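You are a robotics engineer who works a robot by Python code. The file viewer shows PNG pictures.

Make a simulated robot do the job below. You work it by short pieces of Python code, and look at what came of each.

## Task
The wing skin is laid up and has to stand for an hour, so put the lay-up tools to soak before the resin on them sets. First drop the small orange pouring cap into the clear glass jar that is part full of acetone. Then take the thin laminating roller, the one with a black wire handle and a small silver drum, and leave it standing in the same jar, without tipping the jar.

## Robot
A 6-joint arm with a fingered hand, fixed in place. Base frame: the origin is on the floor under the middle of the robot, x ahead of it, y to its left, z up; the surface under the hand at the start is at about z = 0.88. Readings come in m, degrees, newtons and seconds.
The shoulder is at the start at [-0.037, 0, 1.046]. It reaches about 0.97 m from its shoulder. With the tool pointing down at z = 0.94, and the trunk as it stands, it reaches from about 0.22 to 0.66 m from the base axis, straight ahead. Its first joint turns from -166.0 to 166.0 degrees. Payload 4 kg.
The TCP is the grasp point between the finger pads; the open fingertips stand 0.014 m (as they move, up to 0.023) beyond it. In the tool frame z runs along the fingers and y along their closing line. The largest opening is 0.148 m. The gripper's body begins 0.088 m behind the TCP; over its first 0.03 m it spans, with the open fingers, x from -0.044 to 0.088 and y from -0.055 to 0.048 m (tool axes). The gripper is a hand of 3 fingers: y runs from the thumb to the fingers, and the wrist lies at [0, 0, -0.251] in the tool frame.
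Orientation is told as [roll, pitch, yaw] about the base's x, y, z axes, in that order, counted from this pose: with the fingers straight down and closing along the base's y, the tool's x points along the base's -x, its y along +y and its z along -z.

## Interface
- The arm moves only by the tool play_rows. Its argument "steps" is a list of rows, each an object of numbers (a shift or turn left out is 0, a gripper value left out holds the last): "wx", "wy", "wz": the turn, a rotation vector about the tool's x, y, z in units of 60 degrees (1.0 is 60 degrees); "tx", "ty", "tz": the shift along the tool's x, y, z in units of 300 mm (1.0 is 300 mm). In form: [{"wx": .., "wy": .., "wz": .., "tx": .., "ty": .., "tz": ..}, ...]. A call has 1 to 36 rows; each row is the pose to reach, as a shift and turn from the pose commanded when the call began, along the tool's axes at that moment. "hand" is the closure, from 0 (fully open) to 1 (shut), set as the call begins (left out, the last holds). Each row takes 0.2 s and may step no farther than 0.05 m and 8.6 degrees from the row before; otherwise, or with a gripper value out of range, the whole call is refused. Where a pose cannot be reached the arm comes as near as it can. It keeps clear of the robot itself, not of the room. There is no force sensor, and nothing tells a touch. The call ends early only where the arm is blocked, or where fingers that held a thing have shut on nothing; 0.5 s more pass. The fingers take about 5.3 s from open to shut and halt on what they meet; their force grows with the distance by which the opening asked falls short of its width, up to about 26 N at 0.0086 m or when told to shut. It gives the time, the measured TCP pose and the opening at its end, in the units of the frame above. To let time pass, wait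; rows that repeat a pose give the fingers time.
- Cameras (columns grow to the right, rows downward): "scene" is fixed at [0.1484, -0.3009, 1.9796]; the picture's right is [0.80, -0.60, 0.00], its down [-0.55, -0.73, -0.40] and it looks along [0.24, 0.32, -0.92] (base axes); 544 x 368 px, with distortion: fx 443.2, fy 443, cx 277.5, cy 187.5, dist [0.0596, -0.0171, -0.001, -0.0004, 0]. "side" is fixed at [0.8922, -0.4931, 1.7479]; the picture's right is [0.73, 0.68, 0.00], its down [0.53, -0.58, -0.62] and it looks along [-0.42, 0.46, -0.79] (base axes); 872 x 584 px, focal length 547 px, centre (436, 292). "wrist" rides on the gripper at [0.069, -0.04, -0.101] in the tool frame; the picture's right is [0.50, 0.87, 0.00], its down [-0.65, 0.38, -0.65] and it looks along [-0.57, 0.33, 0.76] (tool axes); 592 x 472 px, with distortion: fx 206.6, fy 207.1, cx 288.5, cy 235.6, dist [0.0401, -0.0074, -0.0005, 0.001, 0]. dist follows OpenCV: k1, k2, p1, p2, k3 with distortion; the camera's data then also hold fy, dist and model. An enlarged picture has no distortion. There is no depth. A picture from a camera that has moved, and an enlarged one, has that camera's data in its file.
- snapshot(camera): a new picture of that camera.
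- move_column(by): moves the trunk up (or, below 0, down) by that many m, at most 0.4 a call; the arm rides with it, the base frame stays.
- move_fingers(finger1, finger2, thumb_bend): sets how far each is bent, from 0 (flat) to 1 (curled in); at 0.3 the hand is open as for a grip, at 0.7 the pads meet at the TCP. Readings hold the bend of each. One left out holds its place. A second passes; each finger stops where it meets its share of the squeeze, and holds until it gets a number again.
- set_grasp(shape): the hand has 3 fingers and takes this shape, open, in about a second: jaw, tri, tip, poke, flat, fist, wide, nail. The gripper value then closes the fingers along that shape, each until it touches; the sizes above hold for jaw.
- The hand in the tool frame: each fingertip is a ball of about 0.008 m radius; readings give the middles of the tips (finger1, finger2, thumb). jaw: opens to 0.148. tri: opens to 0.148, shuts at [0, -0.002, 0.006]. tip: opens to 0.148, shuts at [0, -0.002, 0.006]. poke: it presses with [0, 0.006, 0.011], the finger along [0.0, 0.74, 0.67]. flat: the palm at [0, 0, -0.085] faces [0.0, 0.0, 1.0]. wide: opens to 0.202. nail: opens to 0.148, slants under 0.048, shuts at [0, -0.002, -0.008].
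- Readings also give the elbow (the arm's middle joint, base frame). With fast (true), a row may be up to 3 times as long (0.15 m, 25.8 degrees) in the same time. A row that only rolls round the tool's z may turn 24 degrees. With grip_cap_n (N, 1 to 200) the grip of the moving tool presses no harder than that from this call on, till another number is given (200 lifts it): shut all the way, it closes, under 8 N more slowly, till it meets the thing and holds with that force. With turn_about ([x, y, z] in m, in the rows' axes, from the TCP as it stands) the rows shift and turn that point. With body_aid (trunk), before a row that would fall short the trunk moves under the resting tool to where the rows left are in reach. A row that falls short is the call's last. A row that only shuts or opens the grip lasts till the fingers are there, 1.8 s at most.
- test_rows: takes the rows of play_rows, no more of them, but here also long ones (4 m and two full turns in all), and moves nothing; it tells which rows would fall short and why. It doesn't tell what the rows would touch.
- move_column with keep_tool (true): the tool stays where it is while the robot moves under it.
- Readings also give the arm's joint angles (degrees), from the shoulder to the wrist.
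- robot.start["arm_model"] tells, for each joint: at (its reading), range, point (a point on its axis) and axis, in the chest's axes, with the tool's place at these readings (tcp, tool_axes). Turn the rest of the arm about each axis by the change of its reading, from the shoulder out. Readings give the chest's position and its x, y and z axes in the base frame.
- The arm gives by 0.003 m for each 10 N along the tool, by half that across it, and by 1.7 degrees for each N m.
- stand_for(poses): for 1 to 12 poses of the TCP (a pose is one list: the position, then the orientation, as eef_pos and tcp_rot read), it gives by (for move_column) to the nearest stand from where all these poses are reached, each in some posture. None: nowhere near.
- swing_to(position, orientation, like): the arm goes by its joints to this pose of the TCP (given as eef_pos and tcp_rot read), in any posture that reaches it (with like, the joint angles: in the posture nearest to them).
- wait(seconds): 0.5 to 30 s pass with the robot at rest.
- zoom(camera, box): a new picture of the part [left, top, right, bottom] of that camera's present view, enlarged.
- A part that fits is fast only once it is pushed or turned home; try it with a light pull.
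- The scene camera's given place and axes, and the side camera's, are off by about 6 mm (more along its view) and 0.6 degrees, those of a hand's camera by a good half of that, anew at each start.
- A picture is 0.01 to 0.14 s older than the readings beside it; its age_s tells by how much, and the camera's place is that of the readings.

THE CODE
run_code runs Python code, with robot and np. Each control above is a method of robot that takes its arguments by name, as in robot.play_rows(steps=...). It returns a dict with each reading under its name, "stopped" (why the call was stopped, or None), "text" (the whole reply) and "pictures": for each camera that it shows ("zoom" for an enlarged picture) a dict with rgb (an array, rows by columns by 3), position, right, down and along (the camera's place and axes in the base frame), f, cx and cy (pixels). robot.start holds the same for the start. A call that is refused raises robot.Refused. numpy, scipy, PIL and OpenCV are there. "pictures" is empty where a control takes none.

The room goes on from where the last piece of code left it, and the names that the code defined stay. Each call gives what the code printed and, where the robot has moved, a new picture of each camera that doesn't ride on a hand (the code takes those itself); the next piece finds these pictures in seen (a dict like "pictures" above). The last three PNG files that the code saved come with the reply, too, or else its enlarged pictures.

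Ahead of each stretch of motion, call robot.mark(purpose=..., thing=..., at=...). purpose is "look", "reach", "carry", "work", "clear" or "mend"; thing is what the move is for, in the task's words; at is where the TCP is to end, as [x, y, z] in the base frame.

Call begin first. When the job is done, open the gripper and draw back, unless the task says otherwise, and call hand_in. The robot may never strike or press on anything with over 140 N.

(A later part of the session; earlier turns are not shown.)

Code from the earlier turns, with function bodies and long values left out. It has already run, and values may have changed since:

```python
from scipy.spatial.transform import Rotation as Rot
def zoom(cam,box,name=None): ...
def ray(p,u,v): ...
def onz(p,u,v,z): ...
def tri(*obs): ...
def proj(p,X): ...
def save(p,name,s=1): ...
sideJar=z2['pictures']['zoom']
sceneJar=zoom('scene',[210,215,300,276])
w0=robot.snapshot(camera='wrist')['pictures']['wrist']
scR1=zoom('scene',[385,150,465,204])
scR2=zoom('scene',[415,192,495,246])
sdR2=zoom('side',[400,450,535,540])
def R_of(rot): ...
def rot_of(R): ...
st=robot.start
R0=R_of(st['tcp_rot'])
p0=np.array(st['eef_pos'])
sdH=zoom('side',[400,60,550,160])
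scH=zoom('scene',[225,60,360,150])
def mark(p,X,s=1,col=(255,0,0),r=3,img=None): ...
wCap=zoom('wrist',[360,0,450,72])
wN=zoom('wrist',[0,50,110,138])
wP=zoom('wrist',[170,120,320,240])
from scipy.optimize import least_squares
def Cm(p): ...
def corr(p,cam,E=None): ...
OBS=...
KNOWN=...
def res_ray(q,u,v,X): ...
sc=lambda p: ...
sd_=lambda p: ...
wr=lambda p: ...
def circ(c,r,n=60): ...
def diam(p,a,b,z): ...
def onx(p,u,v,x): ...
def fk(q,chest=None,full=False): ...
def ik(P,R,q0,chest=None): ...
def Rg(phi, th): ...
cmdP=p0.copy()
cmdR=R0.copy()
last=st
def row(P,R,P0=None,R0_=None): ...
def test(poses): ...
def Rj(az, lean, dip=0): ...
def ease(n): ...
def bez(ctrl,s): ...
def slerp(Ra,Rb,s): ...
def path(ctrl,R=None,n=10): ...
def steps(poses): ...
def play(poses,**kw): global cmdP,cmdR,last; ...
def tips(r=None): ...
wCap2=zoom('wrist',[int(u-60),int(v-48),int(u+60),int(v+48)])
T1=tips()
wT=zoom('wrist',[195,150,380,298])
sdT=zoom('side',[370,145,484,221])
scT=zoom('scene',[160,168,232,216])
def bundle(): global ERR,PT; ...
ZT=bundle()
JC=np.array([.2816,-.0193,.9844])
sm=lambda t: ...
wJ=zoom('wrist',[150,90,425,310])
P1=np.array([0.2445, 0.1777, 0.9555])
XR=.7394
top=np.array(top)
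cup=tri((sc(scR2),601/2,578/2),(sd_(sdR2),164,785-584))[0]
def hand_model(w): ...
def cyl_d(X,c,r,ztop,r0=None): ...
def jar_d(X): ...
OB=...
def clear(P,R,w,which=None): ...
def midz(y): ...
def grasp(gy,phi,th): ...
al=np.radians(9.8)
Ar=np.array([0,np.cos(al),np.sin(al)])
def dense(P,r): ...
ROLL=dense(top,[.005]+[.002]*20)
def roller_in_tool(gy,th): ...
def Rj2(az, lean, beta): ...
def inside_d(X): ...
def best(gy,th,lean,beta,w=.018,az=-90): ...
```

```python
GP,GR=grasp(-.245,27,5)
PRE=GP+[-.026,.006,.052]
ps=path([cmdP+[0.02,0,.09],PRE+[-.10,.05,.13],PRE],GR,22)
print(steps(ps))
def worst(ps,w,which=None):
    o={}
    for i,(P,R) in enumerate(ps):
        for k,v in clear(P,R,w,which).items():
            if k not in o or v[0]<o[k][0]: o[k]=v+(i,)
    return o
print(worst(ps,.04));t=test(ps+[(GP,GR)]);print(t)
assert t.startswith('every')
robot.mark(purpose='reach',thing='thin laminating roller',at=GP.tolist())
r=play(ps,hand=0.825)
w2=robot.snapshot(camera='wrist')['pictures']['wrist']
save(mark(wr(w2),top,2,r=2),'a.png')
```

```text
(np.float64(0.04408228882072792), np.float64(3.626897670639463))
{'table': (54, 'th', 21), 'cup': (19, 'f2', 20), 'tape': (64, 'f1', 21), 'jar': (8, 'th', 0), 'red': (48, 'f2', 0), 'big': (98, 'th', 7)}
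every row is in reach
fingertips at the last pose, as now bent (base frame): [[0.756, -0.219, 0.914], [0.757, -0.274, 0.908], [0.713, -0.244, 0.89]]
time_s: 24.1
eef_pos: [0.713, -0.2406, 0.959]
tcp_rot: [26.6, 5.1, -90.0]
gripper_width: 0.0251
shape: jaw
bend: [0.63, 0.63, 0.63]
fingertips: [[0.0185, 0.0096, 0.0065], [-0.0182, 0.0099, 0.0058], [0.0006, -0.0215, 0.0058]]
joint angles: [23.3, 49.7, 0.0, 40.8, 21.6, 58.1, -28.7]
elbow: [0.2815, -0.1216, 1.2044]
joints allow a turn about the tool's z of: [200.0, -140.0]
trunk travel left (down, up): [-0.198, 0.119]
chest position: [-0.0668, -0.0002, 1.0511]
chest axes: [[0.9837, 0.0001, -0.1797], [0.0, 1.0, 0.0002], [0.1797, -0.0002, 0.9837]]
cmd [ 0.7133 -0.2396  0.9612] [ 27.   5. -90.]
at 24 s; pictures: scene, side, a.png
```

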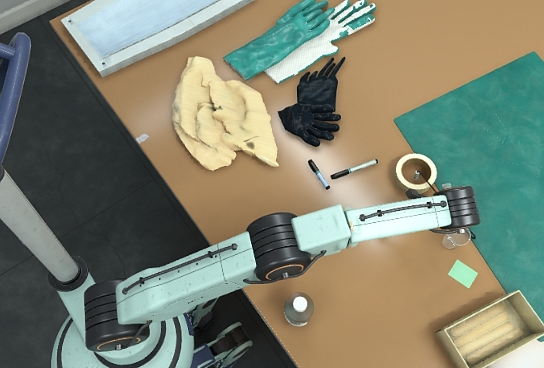

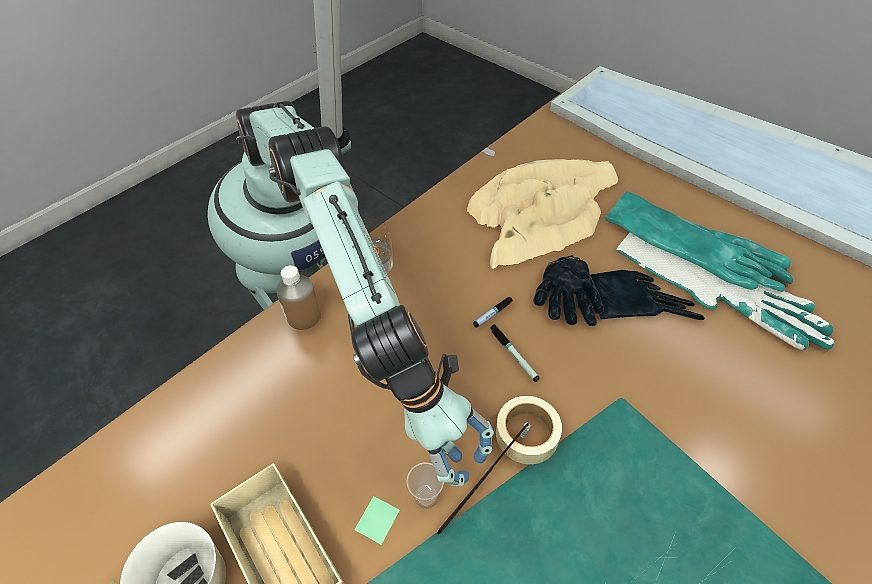

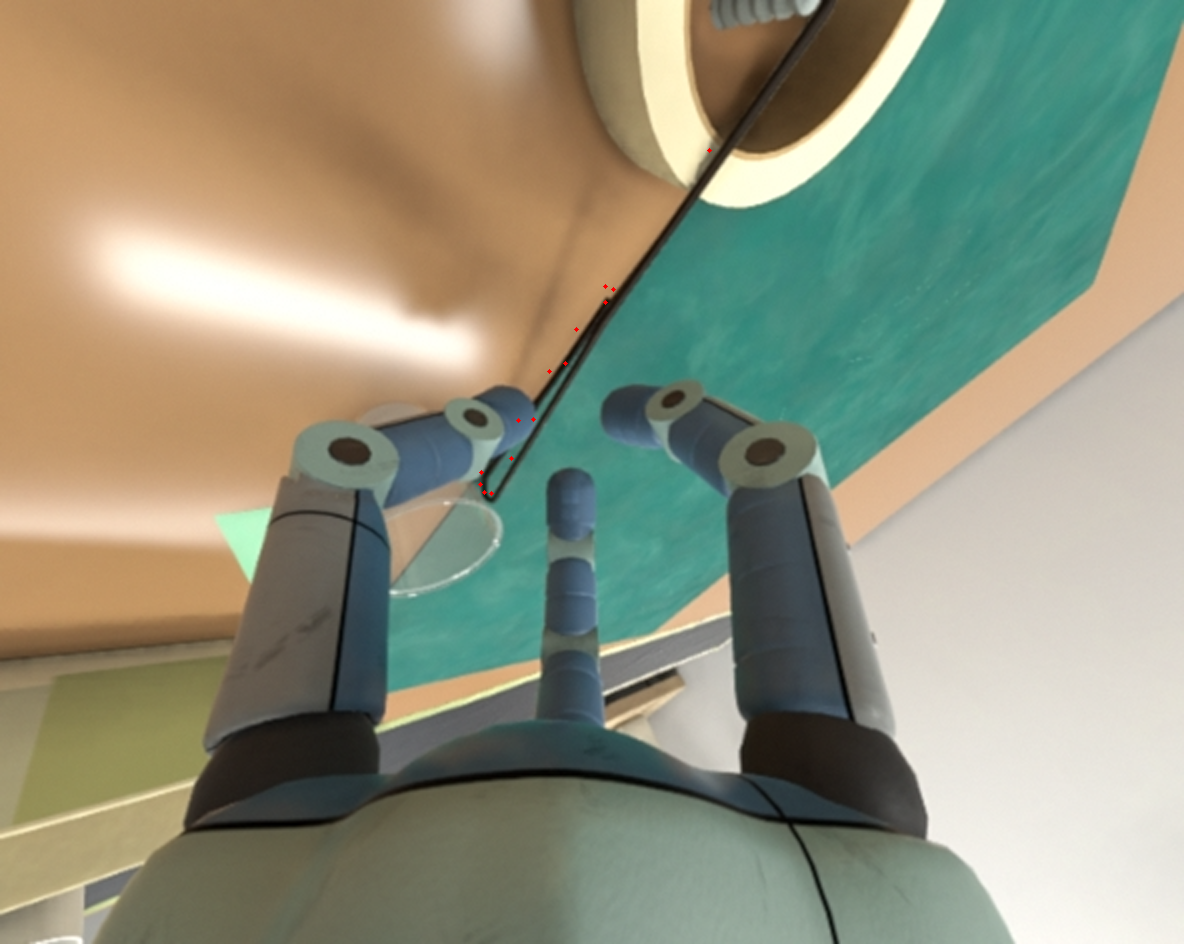

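```python
T2=tips()
wR=zoom('wrist',[190,130,390,290]); wR2=zoom('wrist',[280,0,480,160]); sR=zoom('side',[395,430,560,540])
save(mark(wr(wR),np.vstack([top,T2]),2,r=3),'a.png');save(mark(wr(wR2),top,2,r=3),'b.png');save(mark(sd_(sR),np.vstack([top,T2]),1.5,r=2),'c.png')
print(proj(wr(wR),T2)*2,proj(sd_(sR),T2)*1.5)
```

```text
[[701.54331527 438.72832092]
 [536.93834534 671.15051614]
 [354.31638316 445.72395365]] [[659.67116466 229.87979031]
 [530.76225186 379.32686156]
 [484.68938186 226.39608616]]
at 24 s; pictures: a.png, b.png, c.png
```

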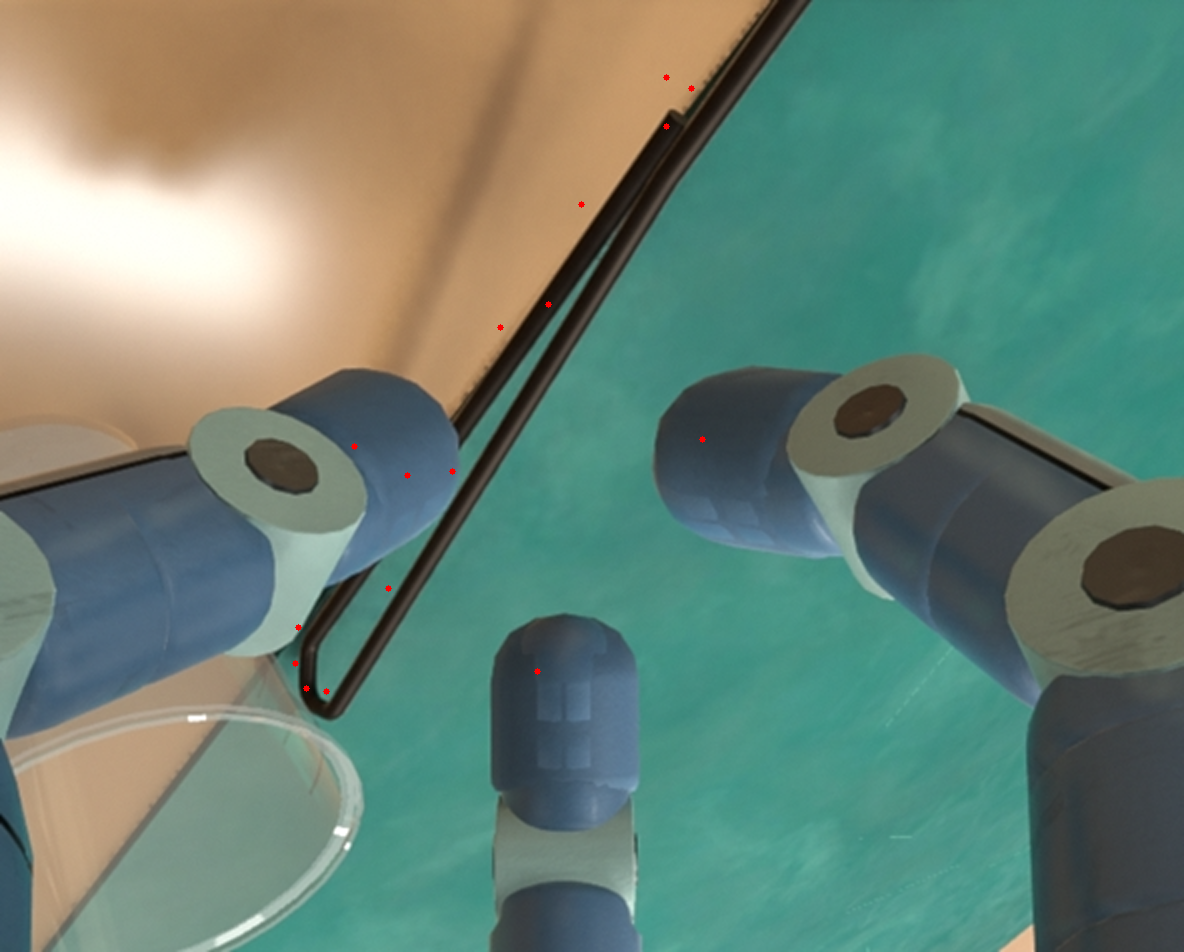

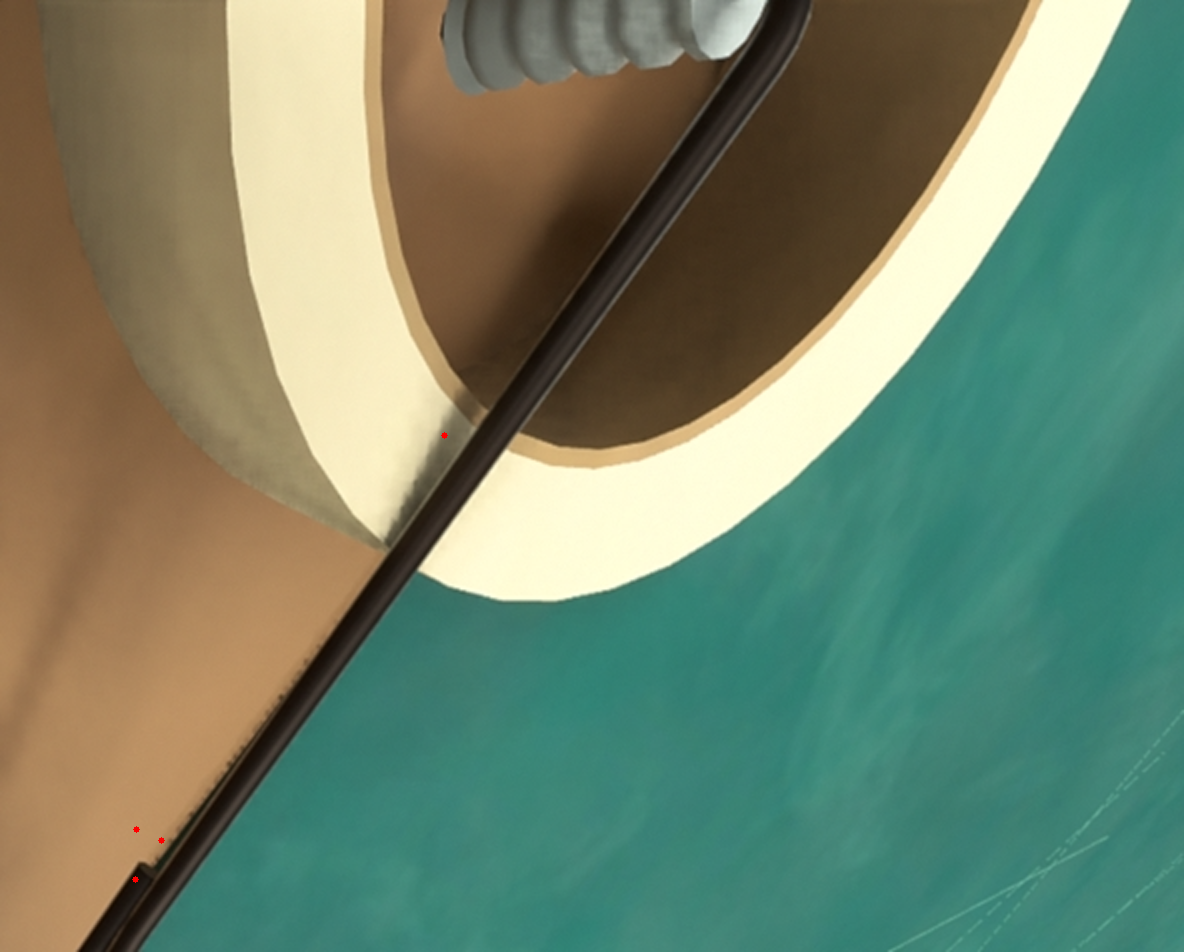

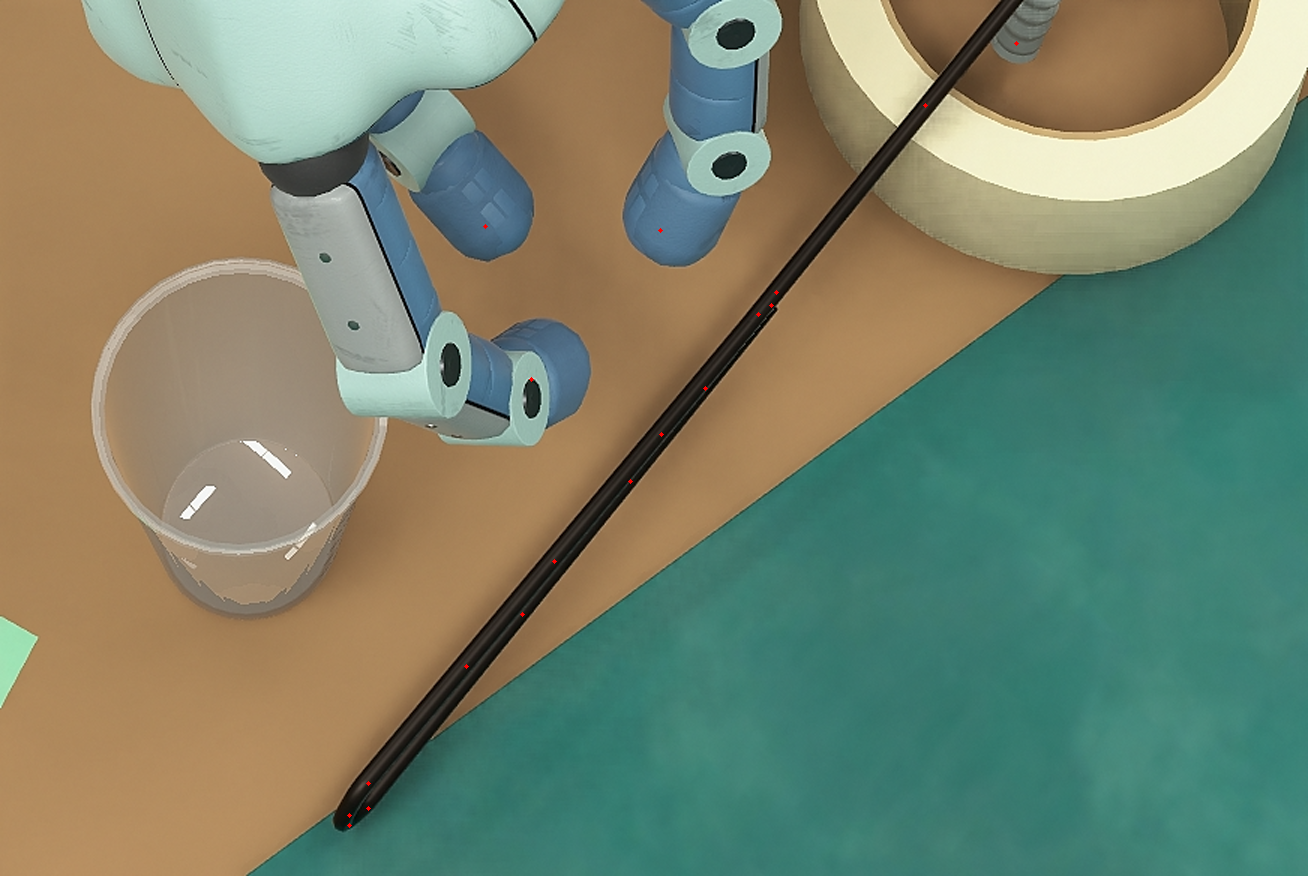

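```python
s_=robot.snapshot(camera='wrist');print({k:v for k,v in s_.items() if k!='pictures'})
for p,(P,rot) in ((w0,(st['eef_pos'],st['tcp_rot'])),(wT,(P1,[0,-.1,0])),(wJ,([0.2746, -0.0213, 1.0037],[0.1, 0.1, -44.9])),(w2,(last['eef_pos'],last['tcp_rot'])),(wR,(last['eef_pos'],last['tcp_rot']))):
    R=R_of(rot);print((R.T@(p['position']-np.array(P))).round(4),(R.T@Cm(p)).round(3).ravel())
print(proj(wr(wT),T1)*2)
```

```text
{'stopped': None, 'text': 'taken', 'taken': ''}
[ 0.0667 -0.042  -0.1006] [ 0.5   -0.656 -0.566  0.866  0.377  0.328 -0.002 -0.654  0.756]
[ 0.0681 -0.042  -0.101 ] [ 0.5   -0.656 -0.566  0.866  0.378  0.328 -0.001 -0.654  0.757]
[ 0.0679 -0.0391 -0.1017] [ 0.5   -0.655 -0.567  0.866  0.378  0.327  0.    -0.654  0.756]
[ 0.0685 -0.0388 -0.1004] [ 0.496 -0.658 -0.567  0.868  0.374  0.327 -0.003 -0.654  0.756]
[ 0.0685 -0.0388 -0.1004] [ 0.496 -0.658 -0.567  0.868  0.374  0.327 -0.003 -0.654  0.756]
[[906.74879137 300.31005627]
 [584.96608669 696.5873028 ]
 [231.38637645 302.05638822]]
at 24 s; pictures: none, as the robot has not moved
```

```python
CN=np.array([[.5,-.655,-.567],[.866,.378,.327],[0,-.655,.756]]);U,_,Vt=np.linalg.svd(CN);CN=U@Vt;PN=np.array([.069,-.04,-.101])
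STOP=[(p0,R0),(P1,R_of([0,-.1,0])),(np.array(last['eef_pos']),R_of(last['tcp_rot']))]
WK={id(p):0 for p in (wCap,wN,wP,sdH,scH)};WK.update({id(p):1 for p in (wCap2,wT,sdT,scT)});WK.update({id(p):2 for p in (wR,wR2,w2,sR)})
OBS['wend'].append(('wrist',wR,678/2,116/2))
OBS['cup']=[('scene',scR2,601/2,578/2),('side',sdR2,164,785-584)]
OBS['lowbend']=[('scene',scR2,772/2,619/2),('wrist',wR,310/2,645/2)]
OBS['n2'].append(('wrist',w2,215/2,515/2))
OBS['drumtop'].append(('wrist',wR2,735/2,-2/2))
for X,(u,v) in zip(T2,[(736,452),(565,682),(376,456)]): KNOWN.append((X,'wrist',wR,u/2,v/2))
for X,(u,v) in zip(T2,[(672,217),(540,372),(486,213)]): KNOWN.append((X,'side',sR,u/1.5,v/1.5))
def wcam(p,P,R,E=None):
    q=dict(p);q['position']=P+R@PN;q['right'],q['down'],q['along']=(R@CN).T;return corr(q,'wrist',E)
def bundle2():
    global ERR,PT,HP
    names=list(OBS);K=len(STOP)
    X0=np.array([tri(*[(p,u,v) for c,p,u,v in OBS[n]])[0] for n in names])
    dist=lambda p,X:np.linalg.norm(np.array(p['position'])-X)
    def hp(Dk): return [(P+d[:3],Rot.from_rotvec(d[3:]).as_matrix()@R) for (P,R),d in zip(STOP,Dk)]
    def f(x):
        E=x[:18].reshape(3,6);zt=x[18];Dk=x[19:19+6*K].reshape(K,6);X=x[19+6*K:].reshape(-1,3);r=[];H=hp(Dk)
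        cam=lambda c,p: wcam(p,*H[WK[id(p)]],E) if c=='wrist' else corr(p,c,E)
        sig=np.array([[.004,.004,.008,.007,.007,.007]]*2+[[.003,.003,.005,.005,.005,.005]])
        r+=list((E/sig).ravel())+list((Dk/np.array([.0012]*3+[.002]*3)).ravel())
        P=dict(zip(names,X))
        for n in names:
            for c,p,u,v in OBS[n]: r+=list(res_ray(cam(c,p),u,v,P[n])/((.002 if WK[id(p)]==0 else .005) if c=='wrist' else 0.0004))
        for Xk,c,p,u,v in KNOWN:
            k=WK[id(p)];Xt=H[k][0]+H[k][1]@STOP[k][1].T@(Xk-STOP[k][0])
            r+=list(res_ray(cam(c,p),u,v,Xt)*dist(p,Xk)/0.0008)
        r+=[(P['n1'][2]-zt-.0005)/.0007,(P['n2'][2]-zt-.0005)/.0007,(P['mat'][2]-zt-.003)/.001,(P['band1'][2]-zt-.0075)/.001,(P['band2'][2]-zt-.0075)/.001,(P['ring'][2]-zt-.011)/.001,(zt-.88)/.005]
        return np.array(r)
    s=least_squares(f,np.r_[np.zeros(18),.88,np.zeros(6*K),X0.ravel()],x_scale=.001)
    ERR=s.x[:18].reshape(3,6);PT=dict(zip(names,s.x[19+6*K:].reshape(-1,3)));Dk=s.x[19:19+6*K].reshape(K,6);HP=hp(Dk)
    print('cost',s.cost,len(s.fun)-len(s.x),'table',s.x[18]);print(ERR.round(4));print(Dk.round(4))
    for n in names: print(n,PT[n].round(4))
    return s.x[18]
ZT=bundle2()
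print('hand',HP[2][0],rot_of(HP[2][1]),'cmd',cmdP)
print('rim',tri((sc(sceneJar),517/2,298/2),(sd_(sideJar),322,228)))
XR=PT['wend'][0]
top=np.array([onx(sc(scR1),u/2,v/2,XR) for u,v in [(418,390),(442,306),(458,293),(480,313),(600,460),(760,660)]]+[onx(sc(scR2),u/2,v/2,XR) for u,v in [(375,107),(480,233),(600,365),(700,472),(805,590),(814,622),(800,633),(770,617),(615,420),(500,283),(420,185),(350,98)]])
print(top.round(4))
wc=wcam(wR,*HP[2])
print('wrist upper',[onx(wc,u/2,v/2,XR).round(4) for u,v in [(640,222),(560,345),(483,467),(400,600)]])
print('wrist lower',[onx(wc,u/2,v/2,XR).round(4) for u,v in [(604,225),(548,304),(470,410)]])
save(mark(wc,np.vstack([top,HP[2][0]+np.array(last['fingertips'])@HP[2][1].T,circ(PT['cup'],.0273)]),2,r=3),'a.png')
```

```text
cost 1081.4379684106702 83 table 0.8780249918575205
[[ 0.0055 -0.0111  0.005  -0.0126 -0.011   0.0195]
 [-0.0015 -0.0018  0.004   0.0037 -0.0019  0.0266]
 [ 0.0029  0.0018  0.0077  0.0286  0.0097  0.0074]]
[[ 0.0017 -0.0012  0.0034 -0.0064 -0.0068 -0.017 ]
 [-0.0001 -0.0005  0.0009 -0.0006  0.0004 -0.0006]
 [-0.0023  0.0012 -0.0045  0.0034 -0.0078  0.0207]]
spout [0.2467 0.1831 0.8978]
ring [0.2412 0.1814 0.8901]
red [ 0.311  -0.1036  0.9885]
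n1 [ 0.6164 -0.355   0.8788]
n2 [ 0.6586 -0.3434  0.8781]
n3 [ 0.6759 -0.3974  0.8783]
n4 [ 0.6307 -0.4093  0.8789]
mat [0.8201 0.0475 0.8793]
band1 [0.5406 0.0514 0.8857]
band2 [0.6117 0.0019 0.8862]
drumtop [ 0.7351 -0.1203  0.9186]
tape [ 0.7361 -0.1141  0.9136]
wend [ 0.7334 -0.2065  0.9052]
cup [ 0.6791 -0.3006  0.9476]
lowbend [ 0.7424 -0.3263  0.8632]
hand [ 0.71071577 -0.23941828  0.95450312] [ 27.05120729   5.29117157 -88.77051345] cmd [ 0.71334908 -0.23958464  0.96116921]
rim (array([ 0.27844973, -0.01944975,  0.98665502]), [5.0644416542633615e-05, 5.0644416542710926e-05])
[[ 0.7334 -0.1241  0.8878]
 [ 0.7334 -0.1191  0.9182]
 [ 0.7334 -0.1203  0.9261]
 [ 0.7334 -0.1259  0.9266]
 [ 0.7334 -0.1604  0.9193]
 [ 0.7334 -0.2063  0.9085]
 [ 0.7334 -0.2118  0.9075]
 [ 0.7334 -0.2411  0.902 ]
 [ 0.7334 -0.2726  0.8989]
 [ 0.7334 -0.2982  0.8972]
 [ 0.7334 -0.3256  0.8939]
 [ 0.7334 -0.331   0.8877]
 [ 0.7334 -0.3311  0.8809]
 [ 0.7334 -0.3257  0.8769]
 [ 0.7334 -0.2816  0.888 ]
 [ 0.7334 -0.2499  0.8938]
 [ 0.7334 -0.2273  0.8986]
 [ 0.7334 -0.2073  0.9031]]
wrist upper [array([ 0.7334, -0.2145,  0.9138]), array([ 0.7334, -0.2331,  0.9118]), array([ 0.7334, -0.254 ,  0.91  ]), array([ 0.7334, -0.2801,  0.908 ])]
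wrist lower [array([ 0.7334, -0.218 ,  0.908 ]), array([ 0.7334, -0.2307,  0.9057]), array([ 0.7334, -0.2504,  0.9015])]
at 24 s; pictures: a.png
```

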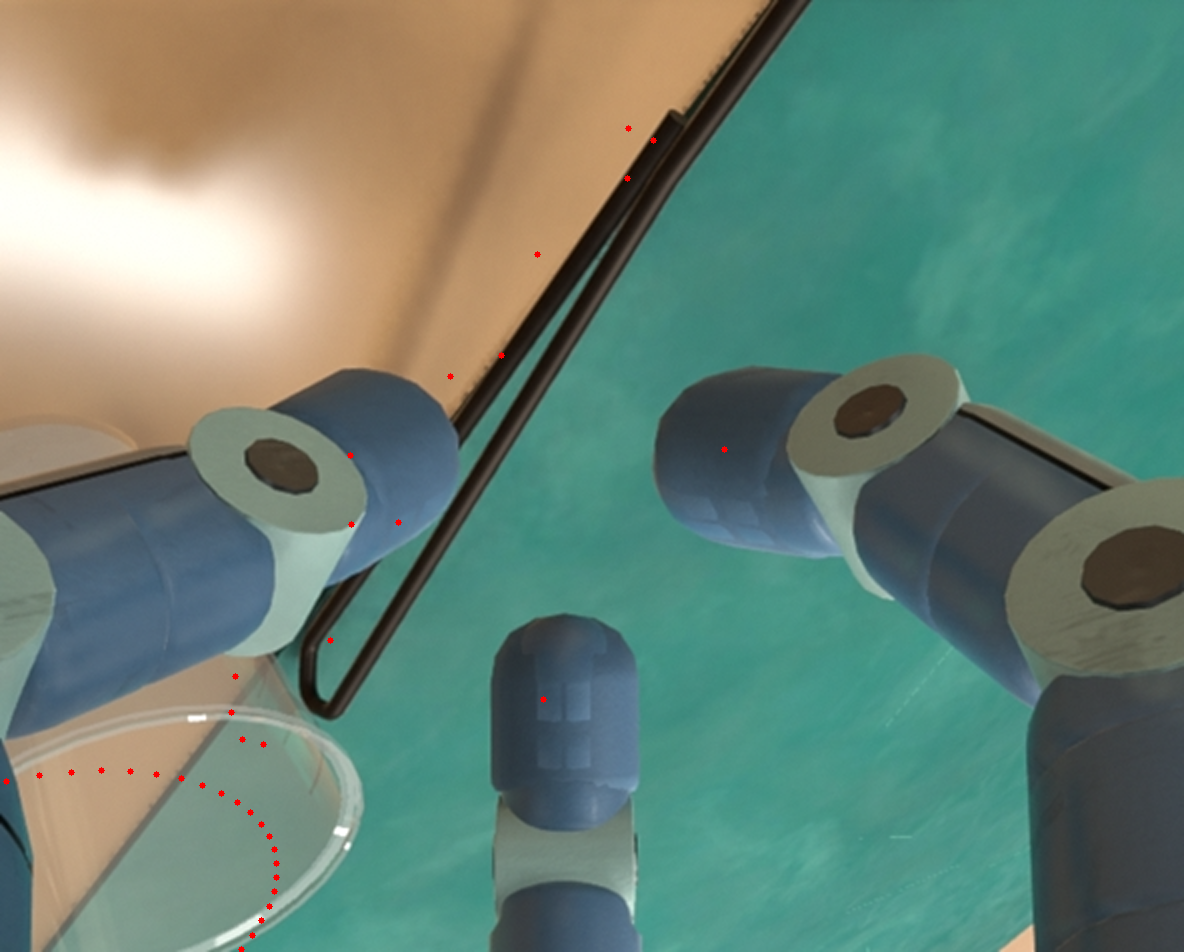

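```python
OBS['n2'].pop()
ZT=bundle2()
print('note',proj(wcam(w2,*HP[2]),[PT[k] for k in ('n1','n2','n3','n4')])*2)
print('hand',HP[2][0],rot_of(HP[2][1]),'cmd',cmdP)
print('rim',tri((sc(sceneJar),517/2,298/2),(sd_(sideJar),322,228)))
XR=PT['wend'][0]
top=np.array([onx(sc(scR1),u/2,v/2,XR) for u,v in [(418,390),(442,306),(458,293),(480,313),(600,460),(760,660)]]+[onx(sc(scR2),u/2,v/2,XR) for u,v in [(375,107),(480,233),(600,365),(700,472),(805,590),(814,622),(800,633),(770,617),(615,420),(500,283),(420,185),(350,98)]])
print(top.round(4))
wc=wcam(wR,*HP[2])
print('wrist upper',[onx(wc,u/2,v/2,XR).round(4) for u,v in [(640,222),(560,345),(483,467),(400,600)]])
print('wrist lower',[onx(wc,u/2,v/2,XR).round(4) for u,v in [(604,225),(548,304),(470,410)]])
save(mark(wc,np.vstack([top,HP[2][0]+np.array(last['fingertips'])@HP[2][1].T,circ(PT['cup'],.0273)]),2,r=3),'a.png')
```

```text
cost 29.211806604418097 81 table 0.8809093301122698
[[ 0.004  -0.0045  0.0033 -0.0051 -0.0082  0.0053]
 [-0.0016  0.0015  0.0029  0.0055  0.0009  0.0104]
 [ 0.0027 -0.0003 -0.0044  0.0005 -0.0005  0.0049]]
[[ 0.      0.0002 -0.0004  0.0001 -0.0013 -0.0013]
 [ 0.0002 -0.0011  0.0001  0.0001  0.     -0.    ]
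 [-0.0007  0.001   0.0003  0.0008  0.0001  0.0013]]
spout [0.2477 0.1817 0.8979]
ring [0.2425 0.1796 0.891 ]
red [ 0.3149 -0.1047  0.9865]
n1 [ 0.625  -0.3529  0.8814]
n2 [ 0.6702 -0.3405  0.8815]
n3 [ 0.6849 -0.3945  0.8819]
n4 [ 0.6399 -0.4069  0.8816]
mat [0.8237 0.0522 0.8843]
band1 [0.5441 0.0531 0.8881]
band2 [0.6158 0.0043 0.8891]
drumtop [ 0.7397 -0.1156  0.9206]
tape [ 0.7412 -0.1108  0.9171]
wend [ 0.7392 -0.2036  0.9077]
cup [ 0.6863 -0.2981  0.9499]
lowbend [ 0.7395 -0.3226  0.8843]
note [[213.52647161 515.17456504]
 [340.43102973 495.61075837]
 [353.73125113 561.2662877 ]
 [250.28785835 584.59630548]]
hand [ 0.71230091 -0.23962704  0.95932391] [ 26.59425317   5.14416802 -89.92430467] cmd [ 0.71334908 -0.23958464  0.96116921]
rim (array([ 0.28115961, -0.02083202,  0.9848848 ]), [0.00012069716438822822, 0.00012069716438826648])
[[ 0.7392 -0.1202  0.8911]
 [ 0.7392 -0.1151  0.9208]
 [ 0.7392 -0.1163  0.9286]
 [ 0.7392 -0.122   0.9293]
 [ 0.7392 -0.1566  0.9228]
 [ 0.7392 -0.2027  0.9132]
 [ 0.7392 -0.2082  0.9123]
 [ 0.7392 -0.2375  0.9074]
 [ 0.7392 -0.2691  0.9051]
 [ 0.7392 -0.2947  0.904 ]
 [ 0.7392 -0.322   0.9013]
 [ 0.7392 -0.3273  0.8954]
 [ 0.7392 -0.3274  0.8887]
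 [ 0.7392 -0.322   0.8847]
 [ 0.7392 -0.2781  0.8947]
 [ 0.7392 -0.2464  0.8996]
 [ 0.7392 -0.2238  0.9038]
 [ 0.7392 -0.2037  0.9079]]
wrist upper [array([ 0.7392, -0.217 ,  0.9104]), array([ 0.7392, -0.2385,  0.9077]), array([ 0.7392, -0.2629,  0.9052]), array([ 0.7392, -0.2941,  0.9022])]
wrist lower [array([ 0.7392, -0.2211,  0.9038]), array([ 0.7392, -0.2359,  0.9008]), array([ 0.7392, -0.2589,  0.8956])]
at 24 s; pictures: a.png
```

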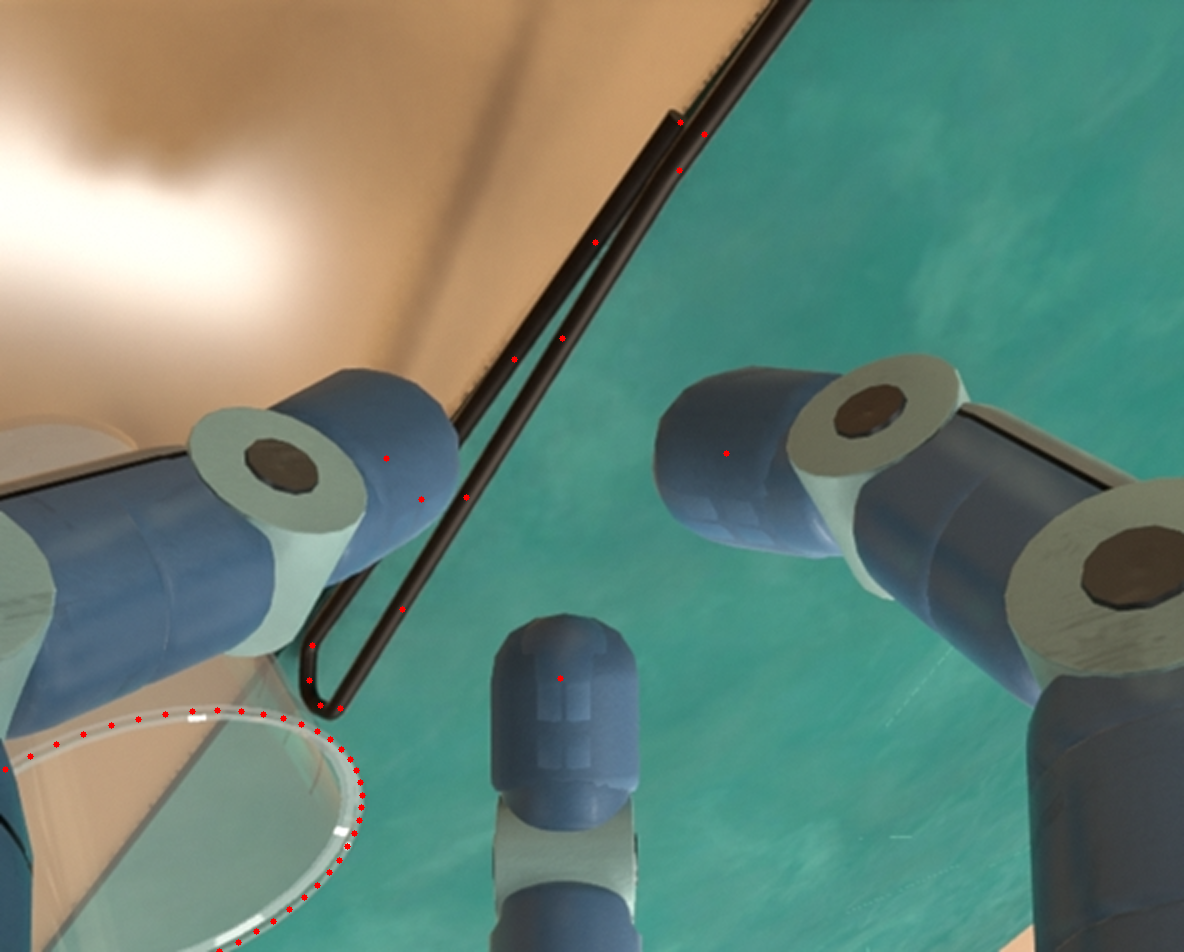

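```python
cup=PT['cup'];JC=np.array([.2812,-.0205,.9849]);ROLL=dense(top,[.005]+[.002]*20)
off=HP[2][0]-cmdP
GP,GR=grasp(-.2485,27,5)
GC=GP-off
ps=path([GC-GR[:,2]*.03,GC],GR,8)
print(GP,worst([(p+off,R) for p,R in ps],.026,['table','cup','tape']));t=test(ps);print(t)
assert t.startswith('every')
robot.mark(purpose='reach',thing='thin laminating roller',at=GP.tolist())
r=play(ps)
wG=zoom('wrist',[190,130,390,290]); sG=zoom('side',[395,430,560,540])
Pg,Rg_=np.array(last['eef_pos']),R_of(last['tcp_rot'])
save(mark(wcam(wG,Pg,Rg_),np.vstack([top,tips()]),2,r=3),'a.png');save(mark(sd_(sG),np.vstack([top,tips()]),1.5,r=2),'b.png')
print(((top-Pg)@Rg_).round(4))
```

```text
[ 0.73915768 -0.24908464  0.90964335] {'table': (5, 'th', 7), 'cup': (9, 'th', 6), 'tape': (48, 'f1', 7)}
every row is in reach
fingertips at the last pose, as now bent (base frame): [[0.752, -0.231, 0.912], [0.752, -0.267, 0.909], [0.724, -0.248, 0.896]]
time_s: 25.9
eef_pos: [0.7406, -0.2491, 0.9101]
tcp_rot: [26.8, 5.3, -90.2]
gripper_width: 0.0251
shape: jaw
bend: [0.63, 0.63, 0.63]
fingertips: [[0.0185, 0.0096, 0.0065], [-0.0182, 0.0099, 0.0058], [0.0006, -0.0215, 0.0058]]
joint angles: [22.9, 64.5, 0.0, 18.8, 19.9, 64.6, -25.4]
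elbow: [0.307, -0.1377, 1.1136]
joints allow a turn about the tool's z of: [190.0, -150.0]
trunk travel left (down, up): [-0.198, 0.119]
chest position: [-0.0668, -0.0, 1.0511]
chest axes: [[0.9837, 0.0, -0.1797], [0.0, 1.0, 0.0], [0.1797, 0.0, 0.9837]]
cmd [ 0.7402 -0.249   0.9115] [ 27.   5. -90.]
[[ 0.1266 -0.0155  0.0267]
 [ 0.1344 -0.0024  0.0007]
 [ 0.1339  0.0011 -0.0064]
 [ 0.1284  0.0017 -0.0074]
 [ 0.0933  0.0003 -0.0044]
 [ 0.0465 -0.0019  0.0004]
 [ 0.0409 -0.0021  0.0007]
 [ 0.0113 -0.003   0.0027]
 [-0.0204 -0.0026  0.0022]
 [-0.046  -0.002   0.0011]
 [-0.0734 -0.0019  0.0013]
 [-0.0793 -0.0043  0.0061]
 [-0.08   -0.0073  0.0121]
 [-0.075  -0.0094  0.016 ]
 [-0.0303 -0.0069  0.0108]
 [ 0.0018 -0.0061  0.0089]
 [ 0.0246 -0.0052  0.007 ]
 [ 0.045  -0.0043  0.005 ]]
at 26 s; pictures: scene, side, a.png, b.png
```

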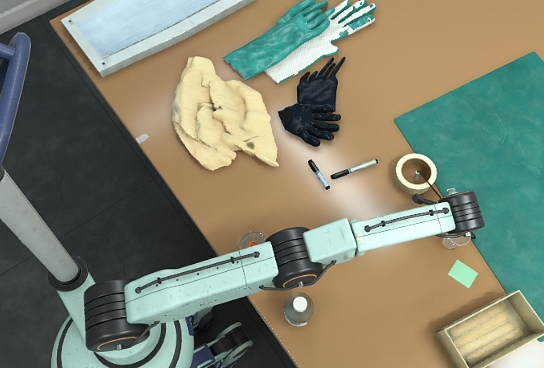

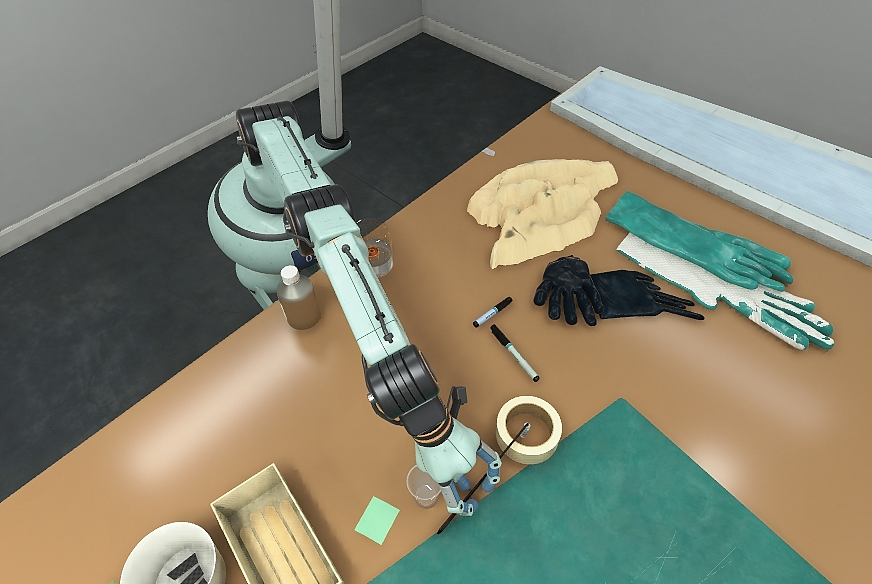

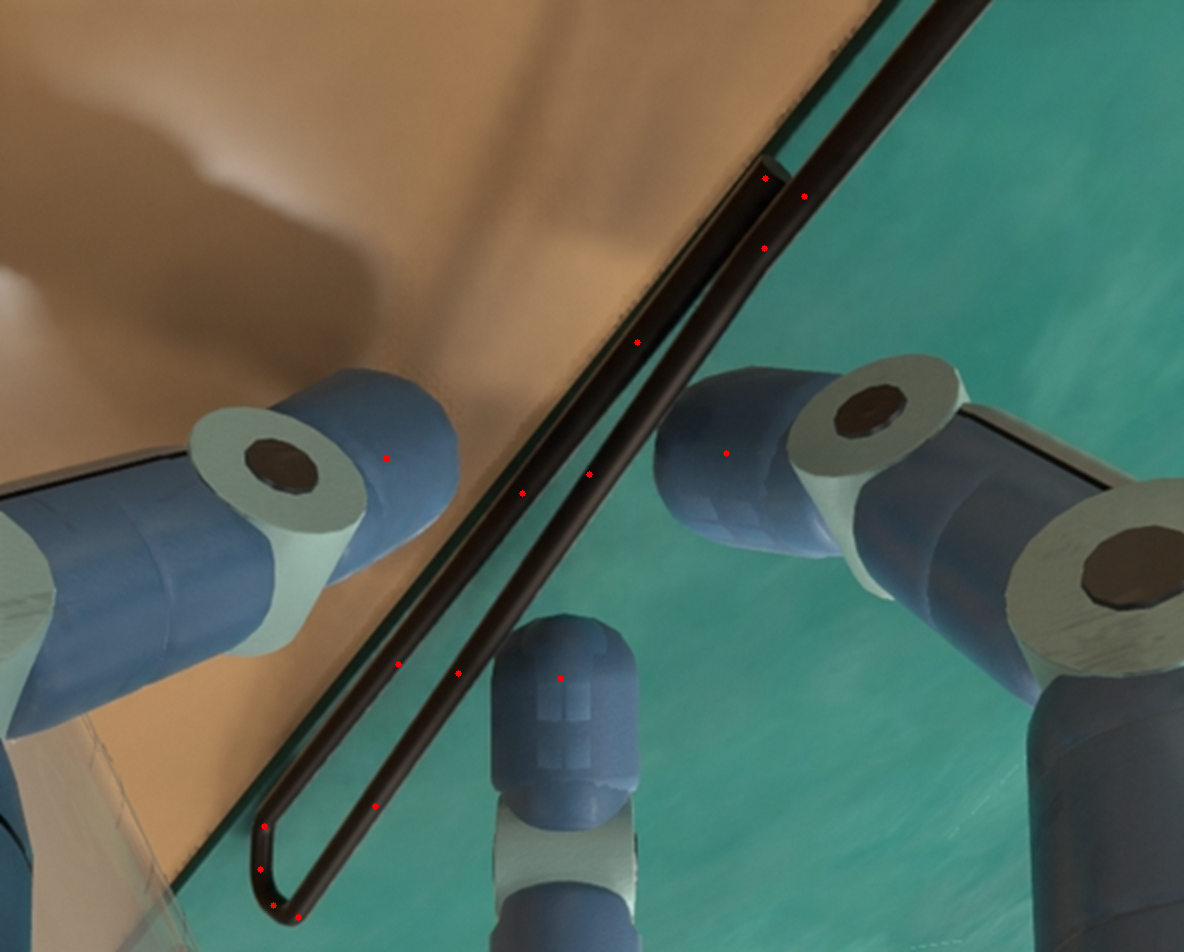

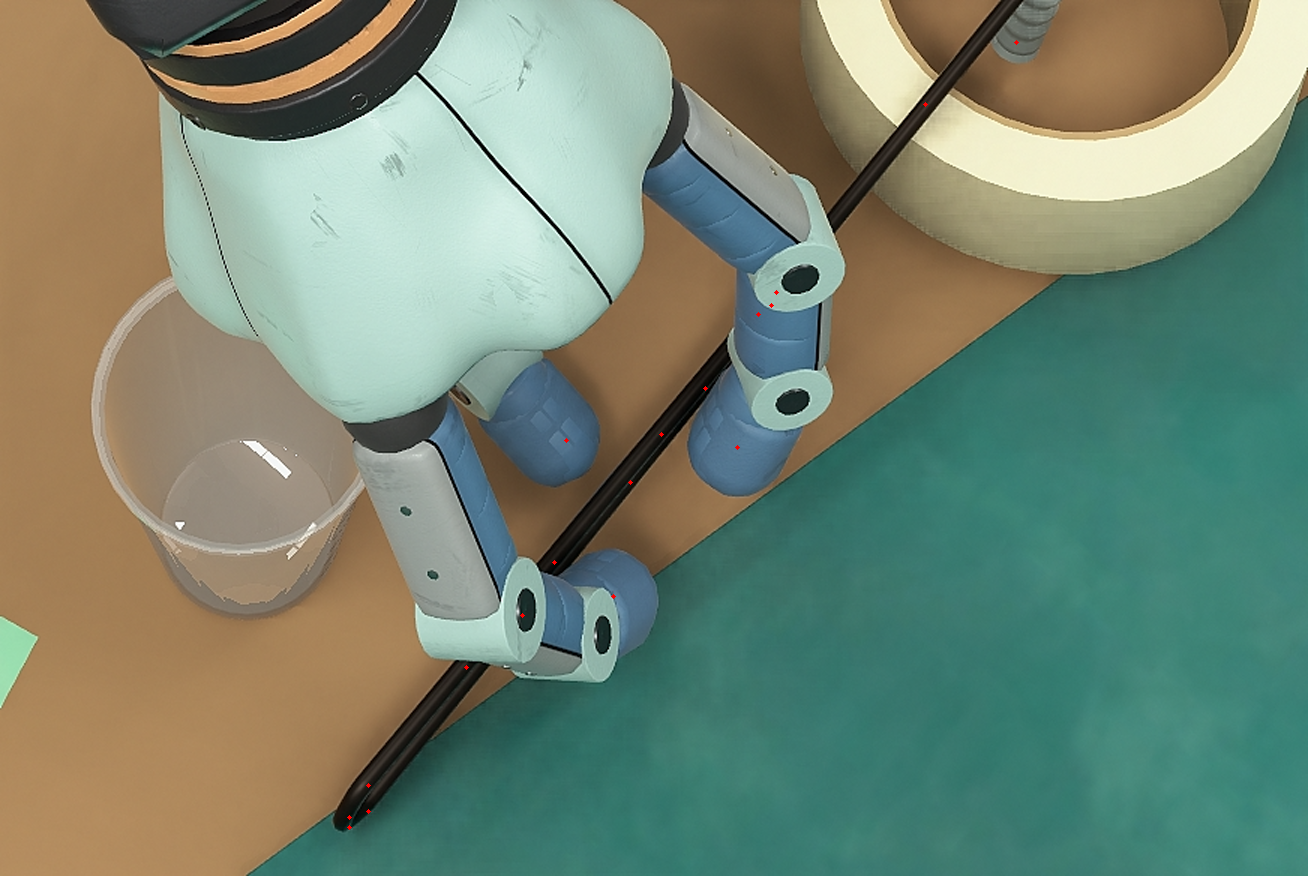

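```python
r=play([(cmdP,cmdR)],hand=1.0,grip_cap_n=14)
wG=zoom('wrist',[190,130,390,290]); sG=zoom('side',[385,390,610,540]); w3=robot.snapshot(camera='wrist')['pictures']['wrist']
save(wG,'a.png',2);save(sG,'b.png',1.5);save(w3,'c.png',2)
```

```text
time_s: 27.3
eef_pos: [0.7407, -0.2494, 0.9106]
tcp_rot: [26.8, 5.3, -90.2]
gripper_width: 0.0033
shape: jaw
bend: [0.71, 0.71, 0.68]
fingertips: [[0.006, 0.0043, 0.0048], [-0.0057, 0.0027, 0.0048], [0.0003, -0.0103, 0.0052]]
joint angles: [22.9, 64.5, 0.0, 18.9, 20.0, 64.6, -25.5]
elbow: [0.3059, -0.1365, 1.1098]
joints allow a turn about the tool's z of: [190.0, -150.0]
trunk travel left (down, up): [-0.198, 0.119]
chest position: [-0.0668, -0.0, 1.0511]
chest axes: [[0.9837, 0.0, -0.1797], [0.0, 1.0, 0.0], [0.1797, 0.0, 0.9837]]
cmd [ 0.7402 -0.249   0.9115] [ 27.   5. -90.]
at 27 s; pictures: scene, side, a.png, b.png, c.png
```

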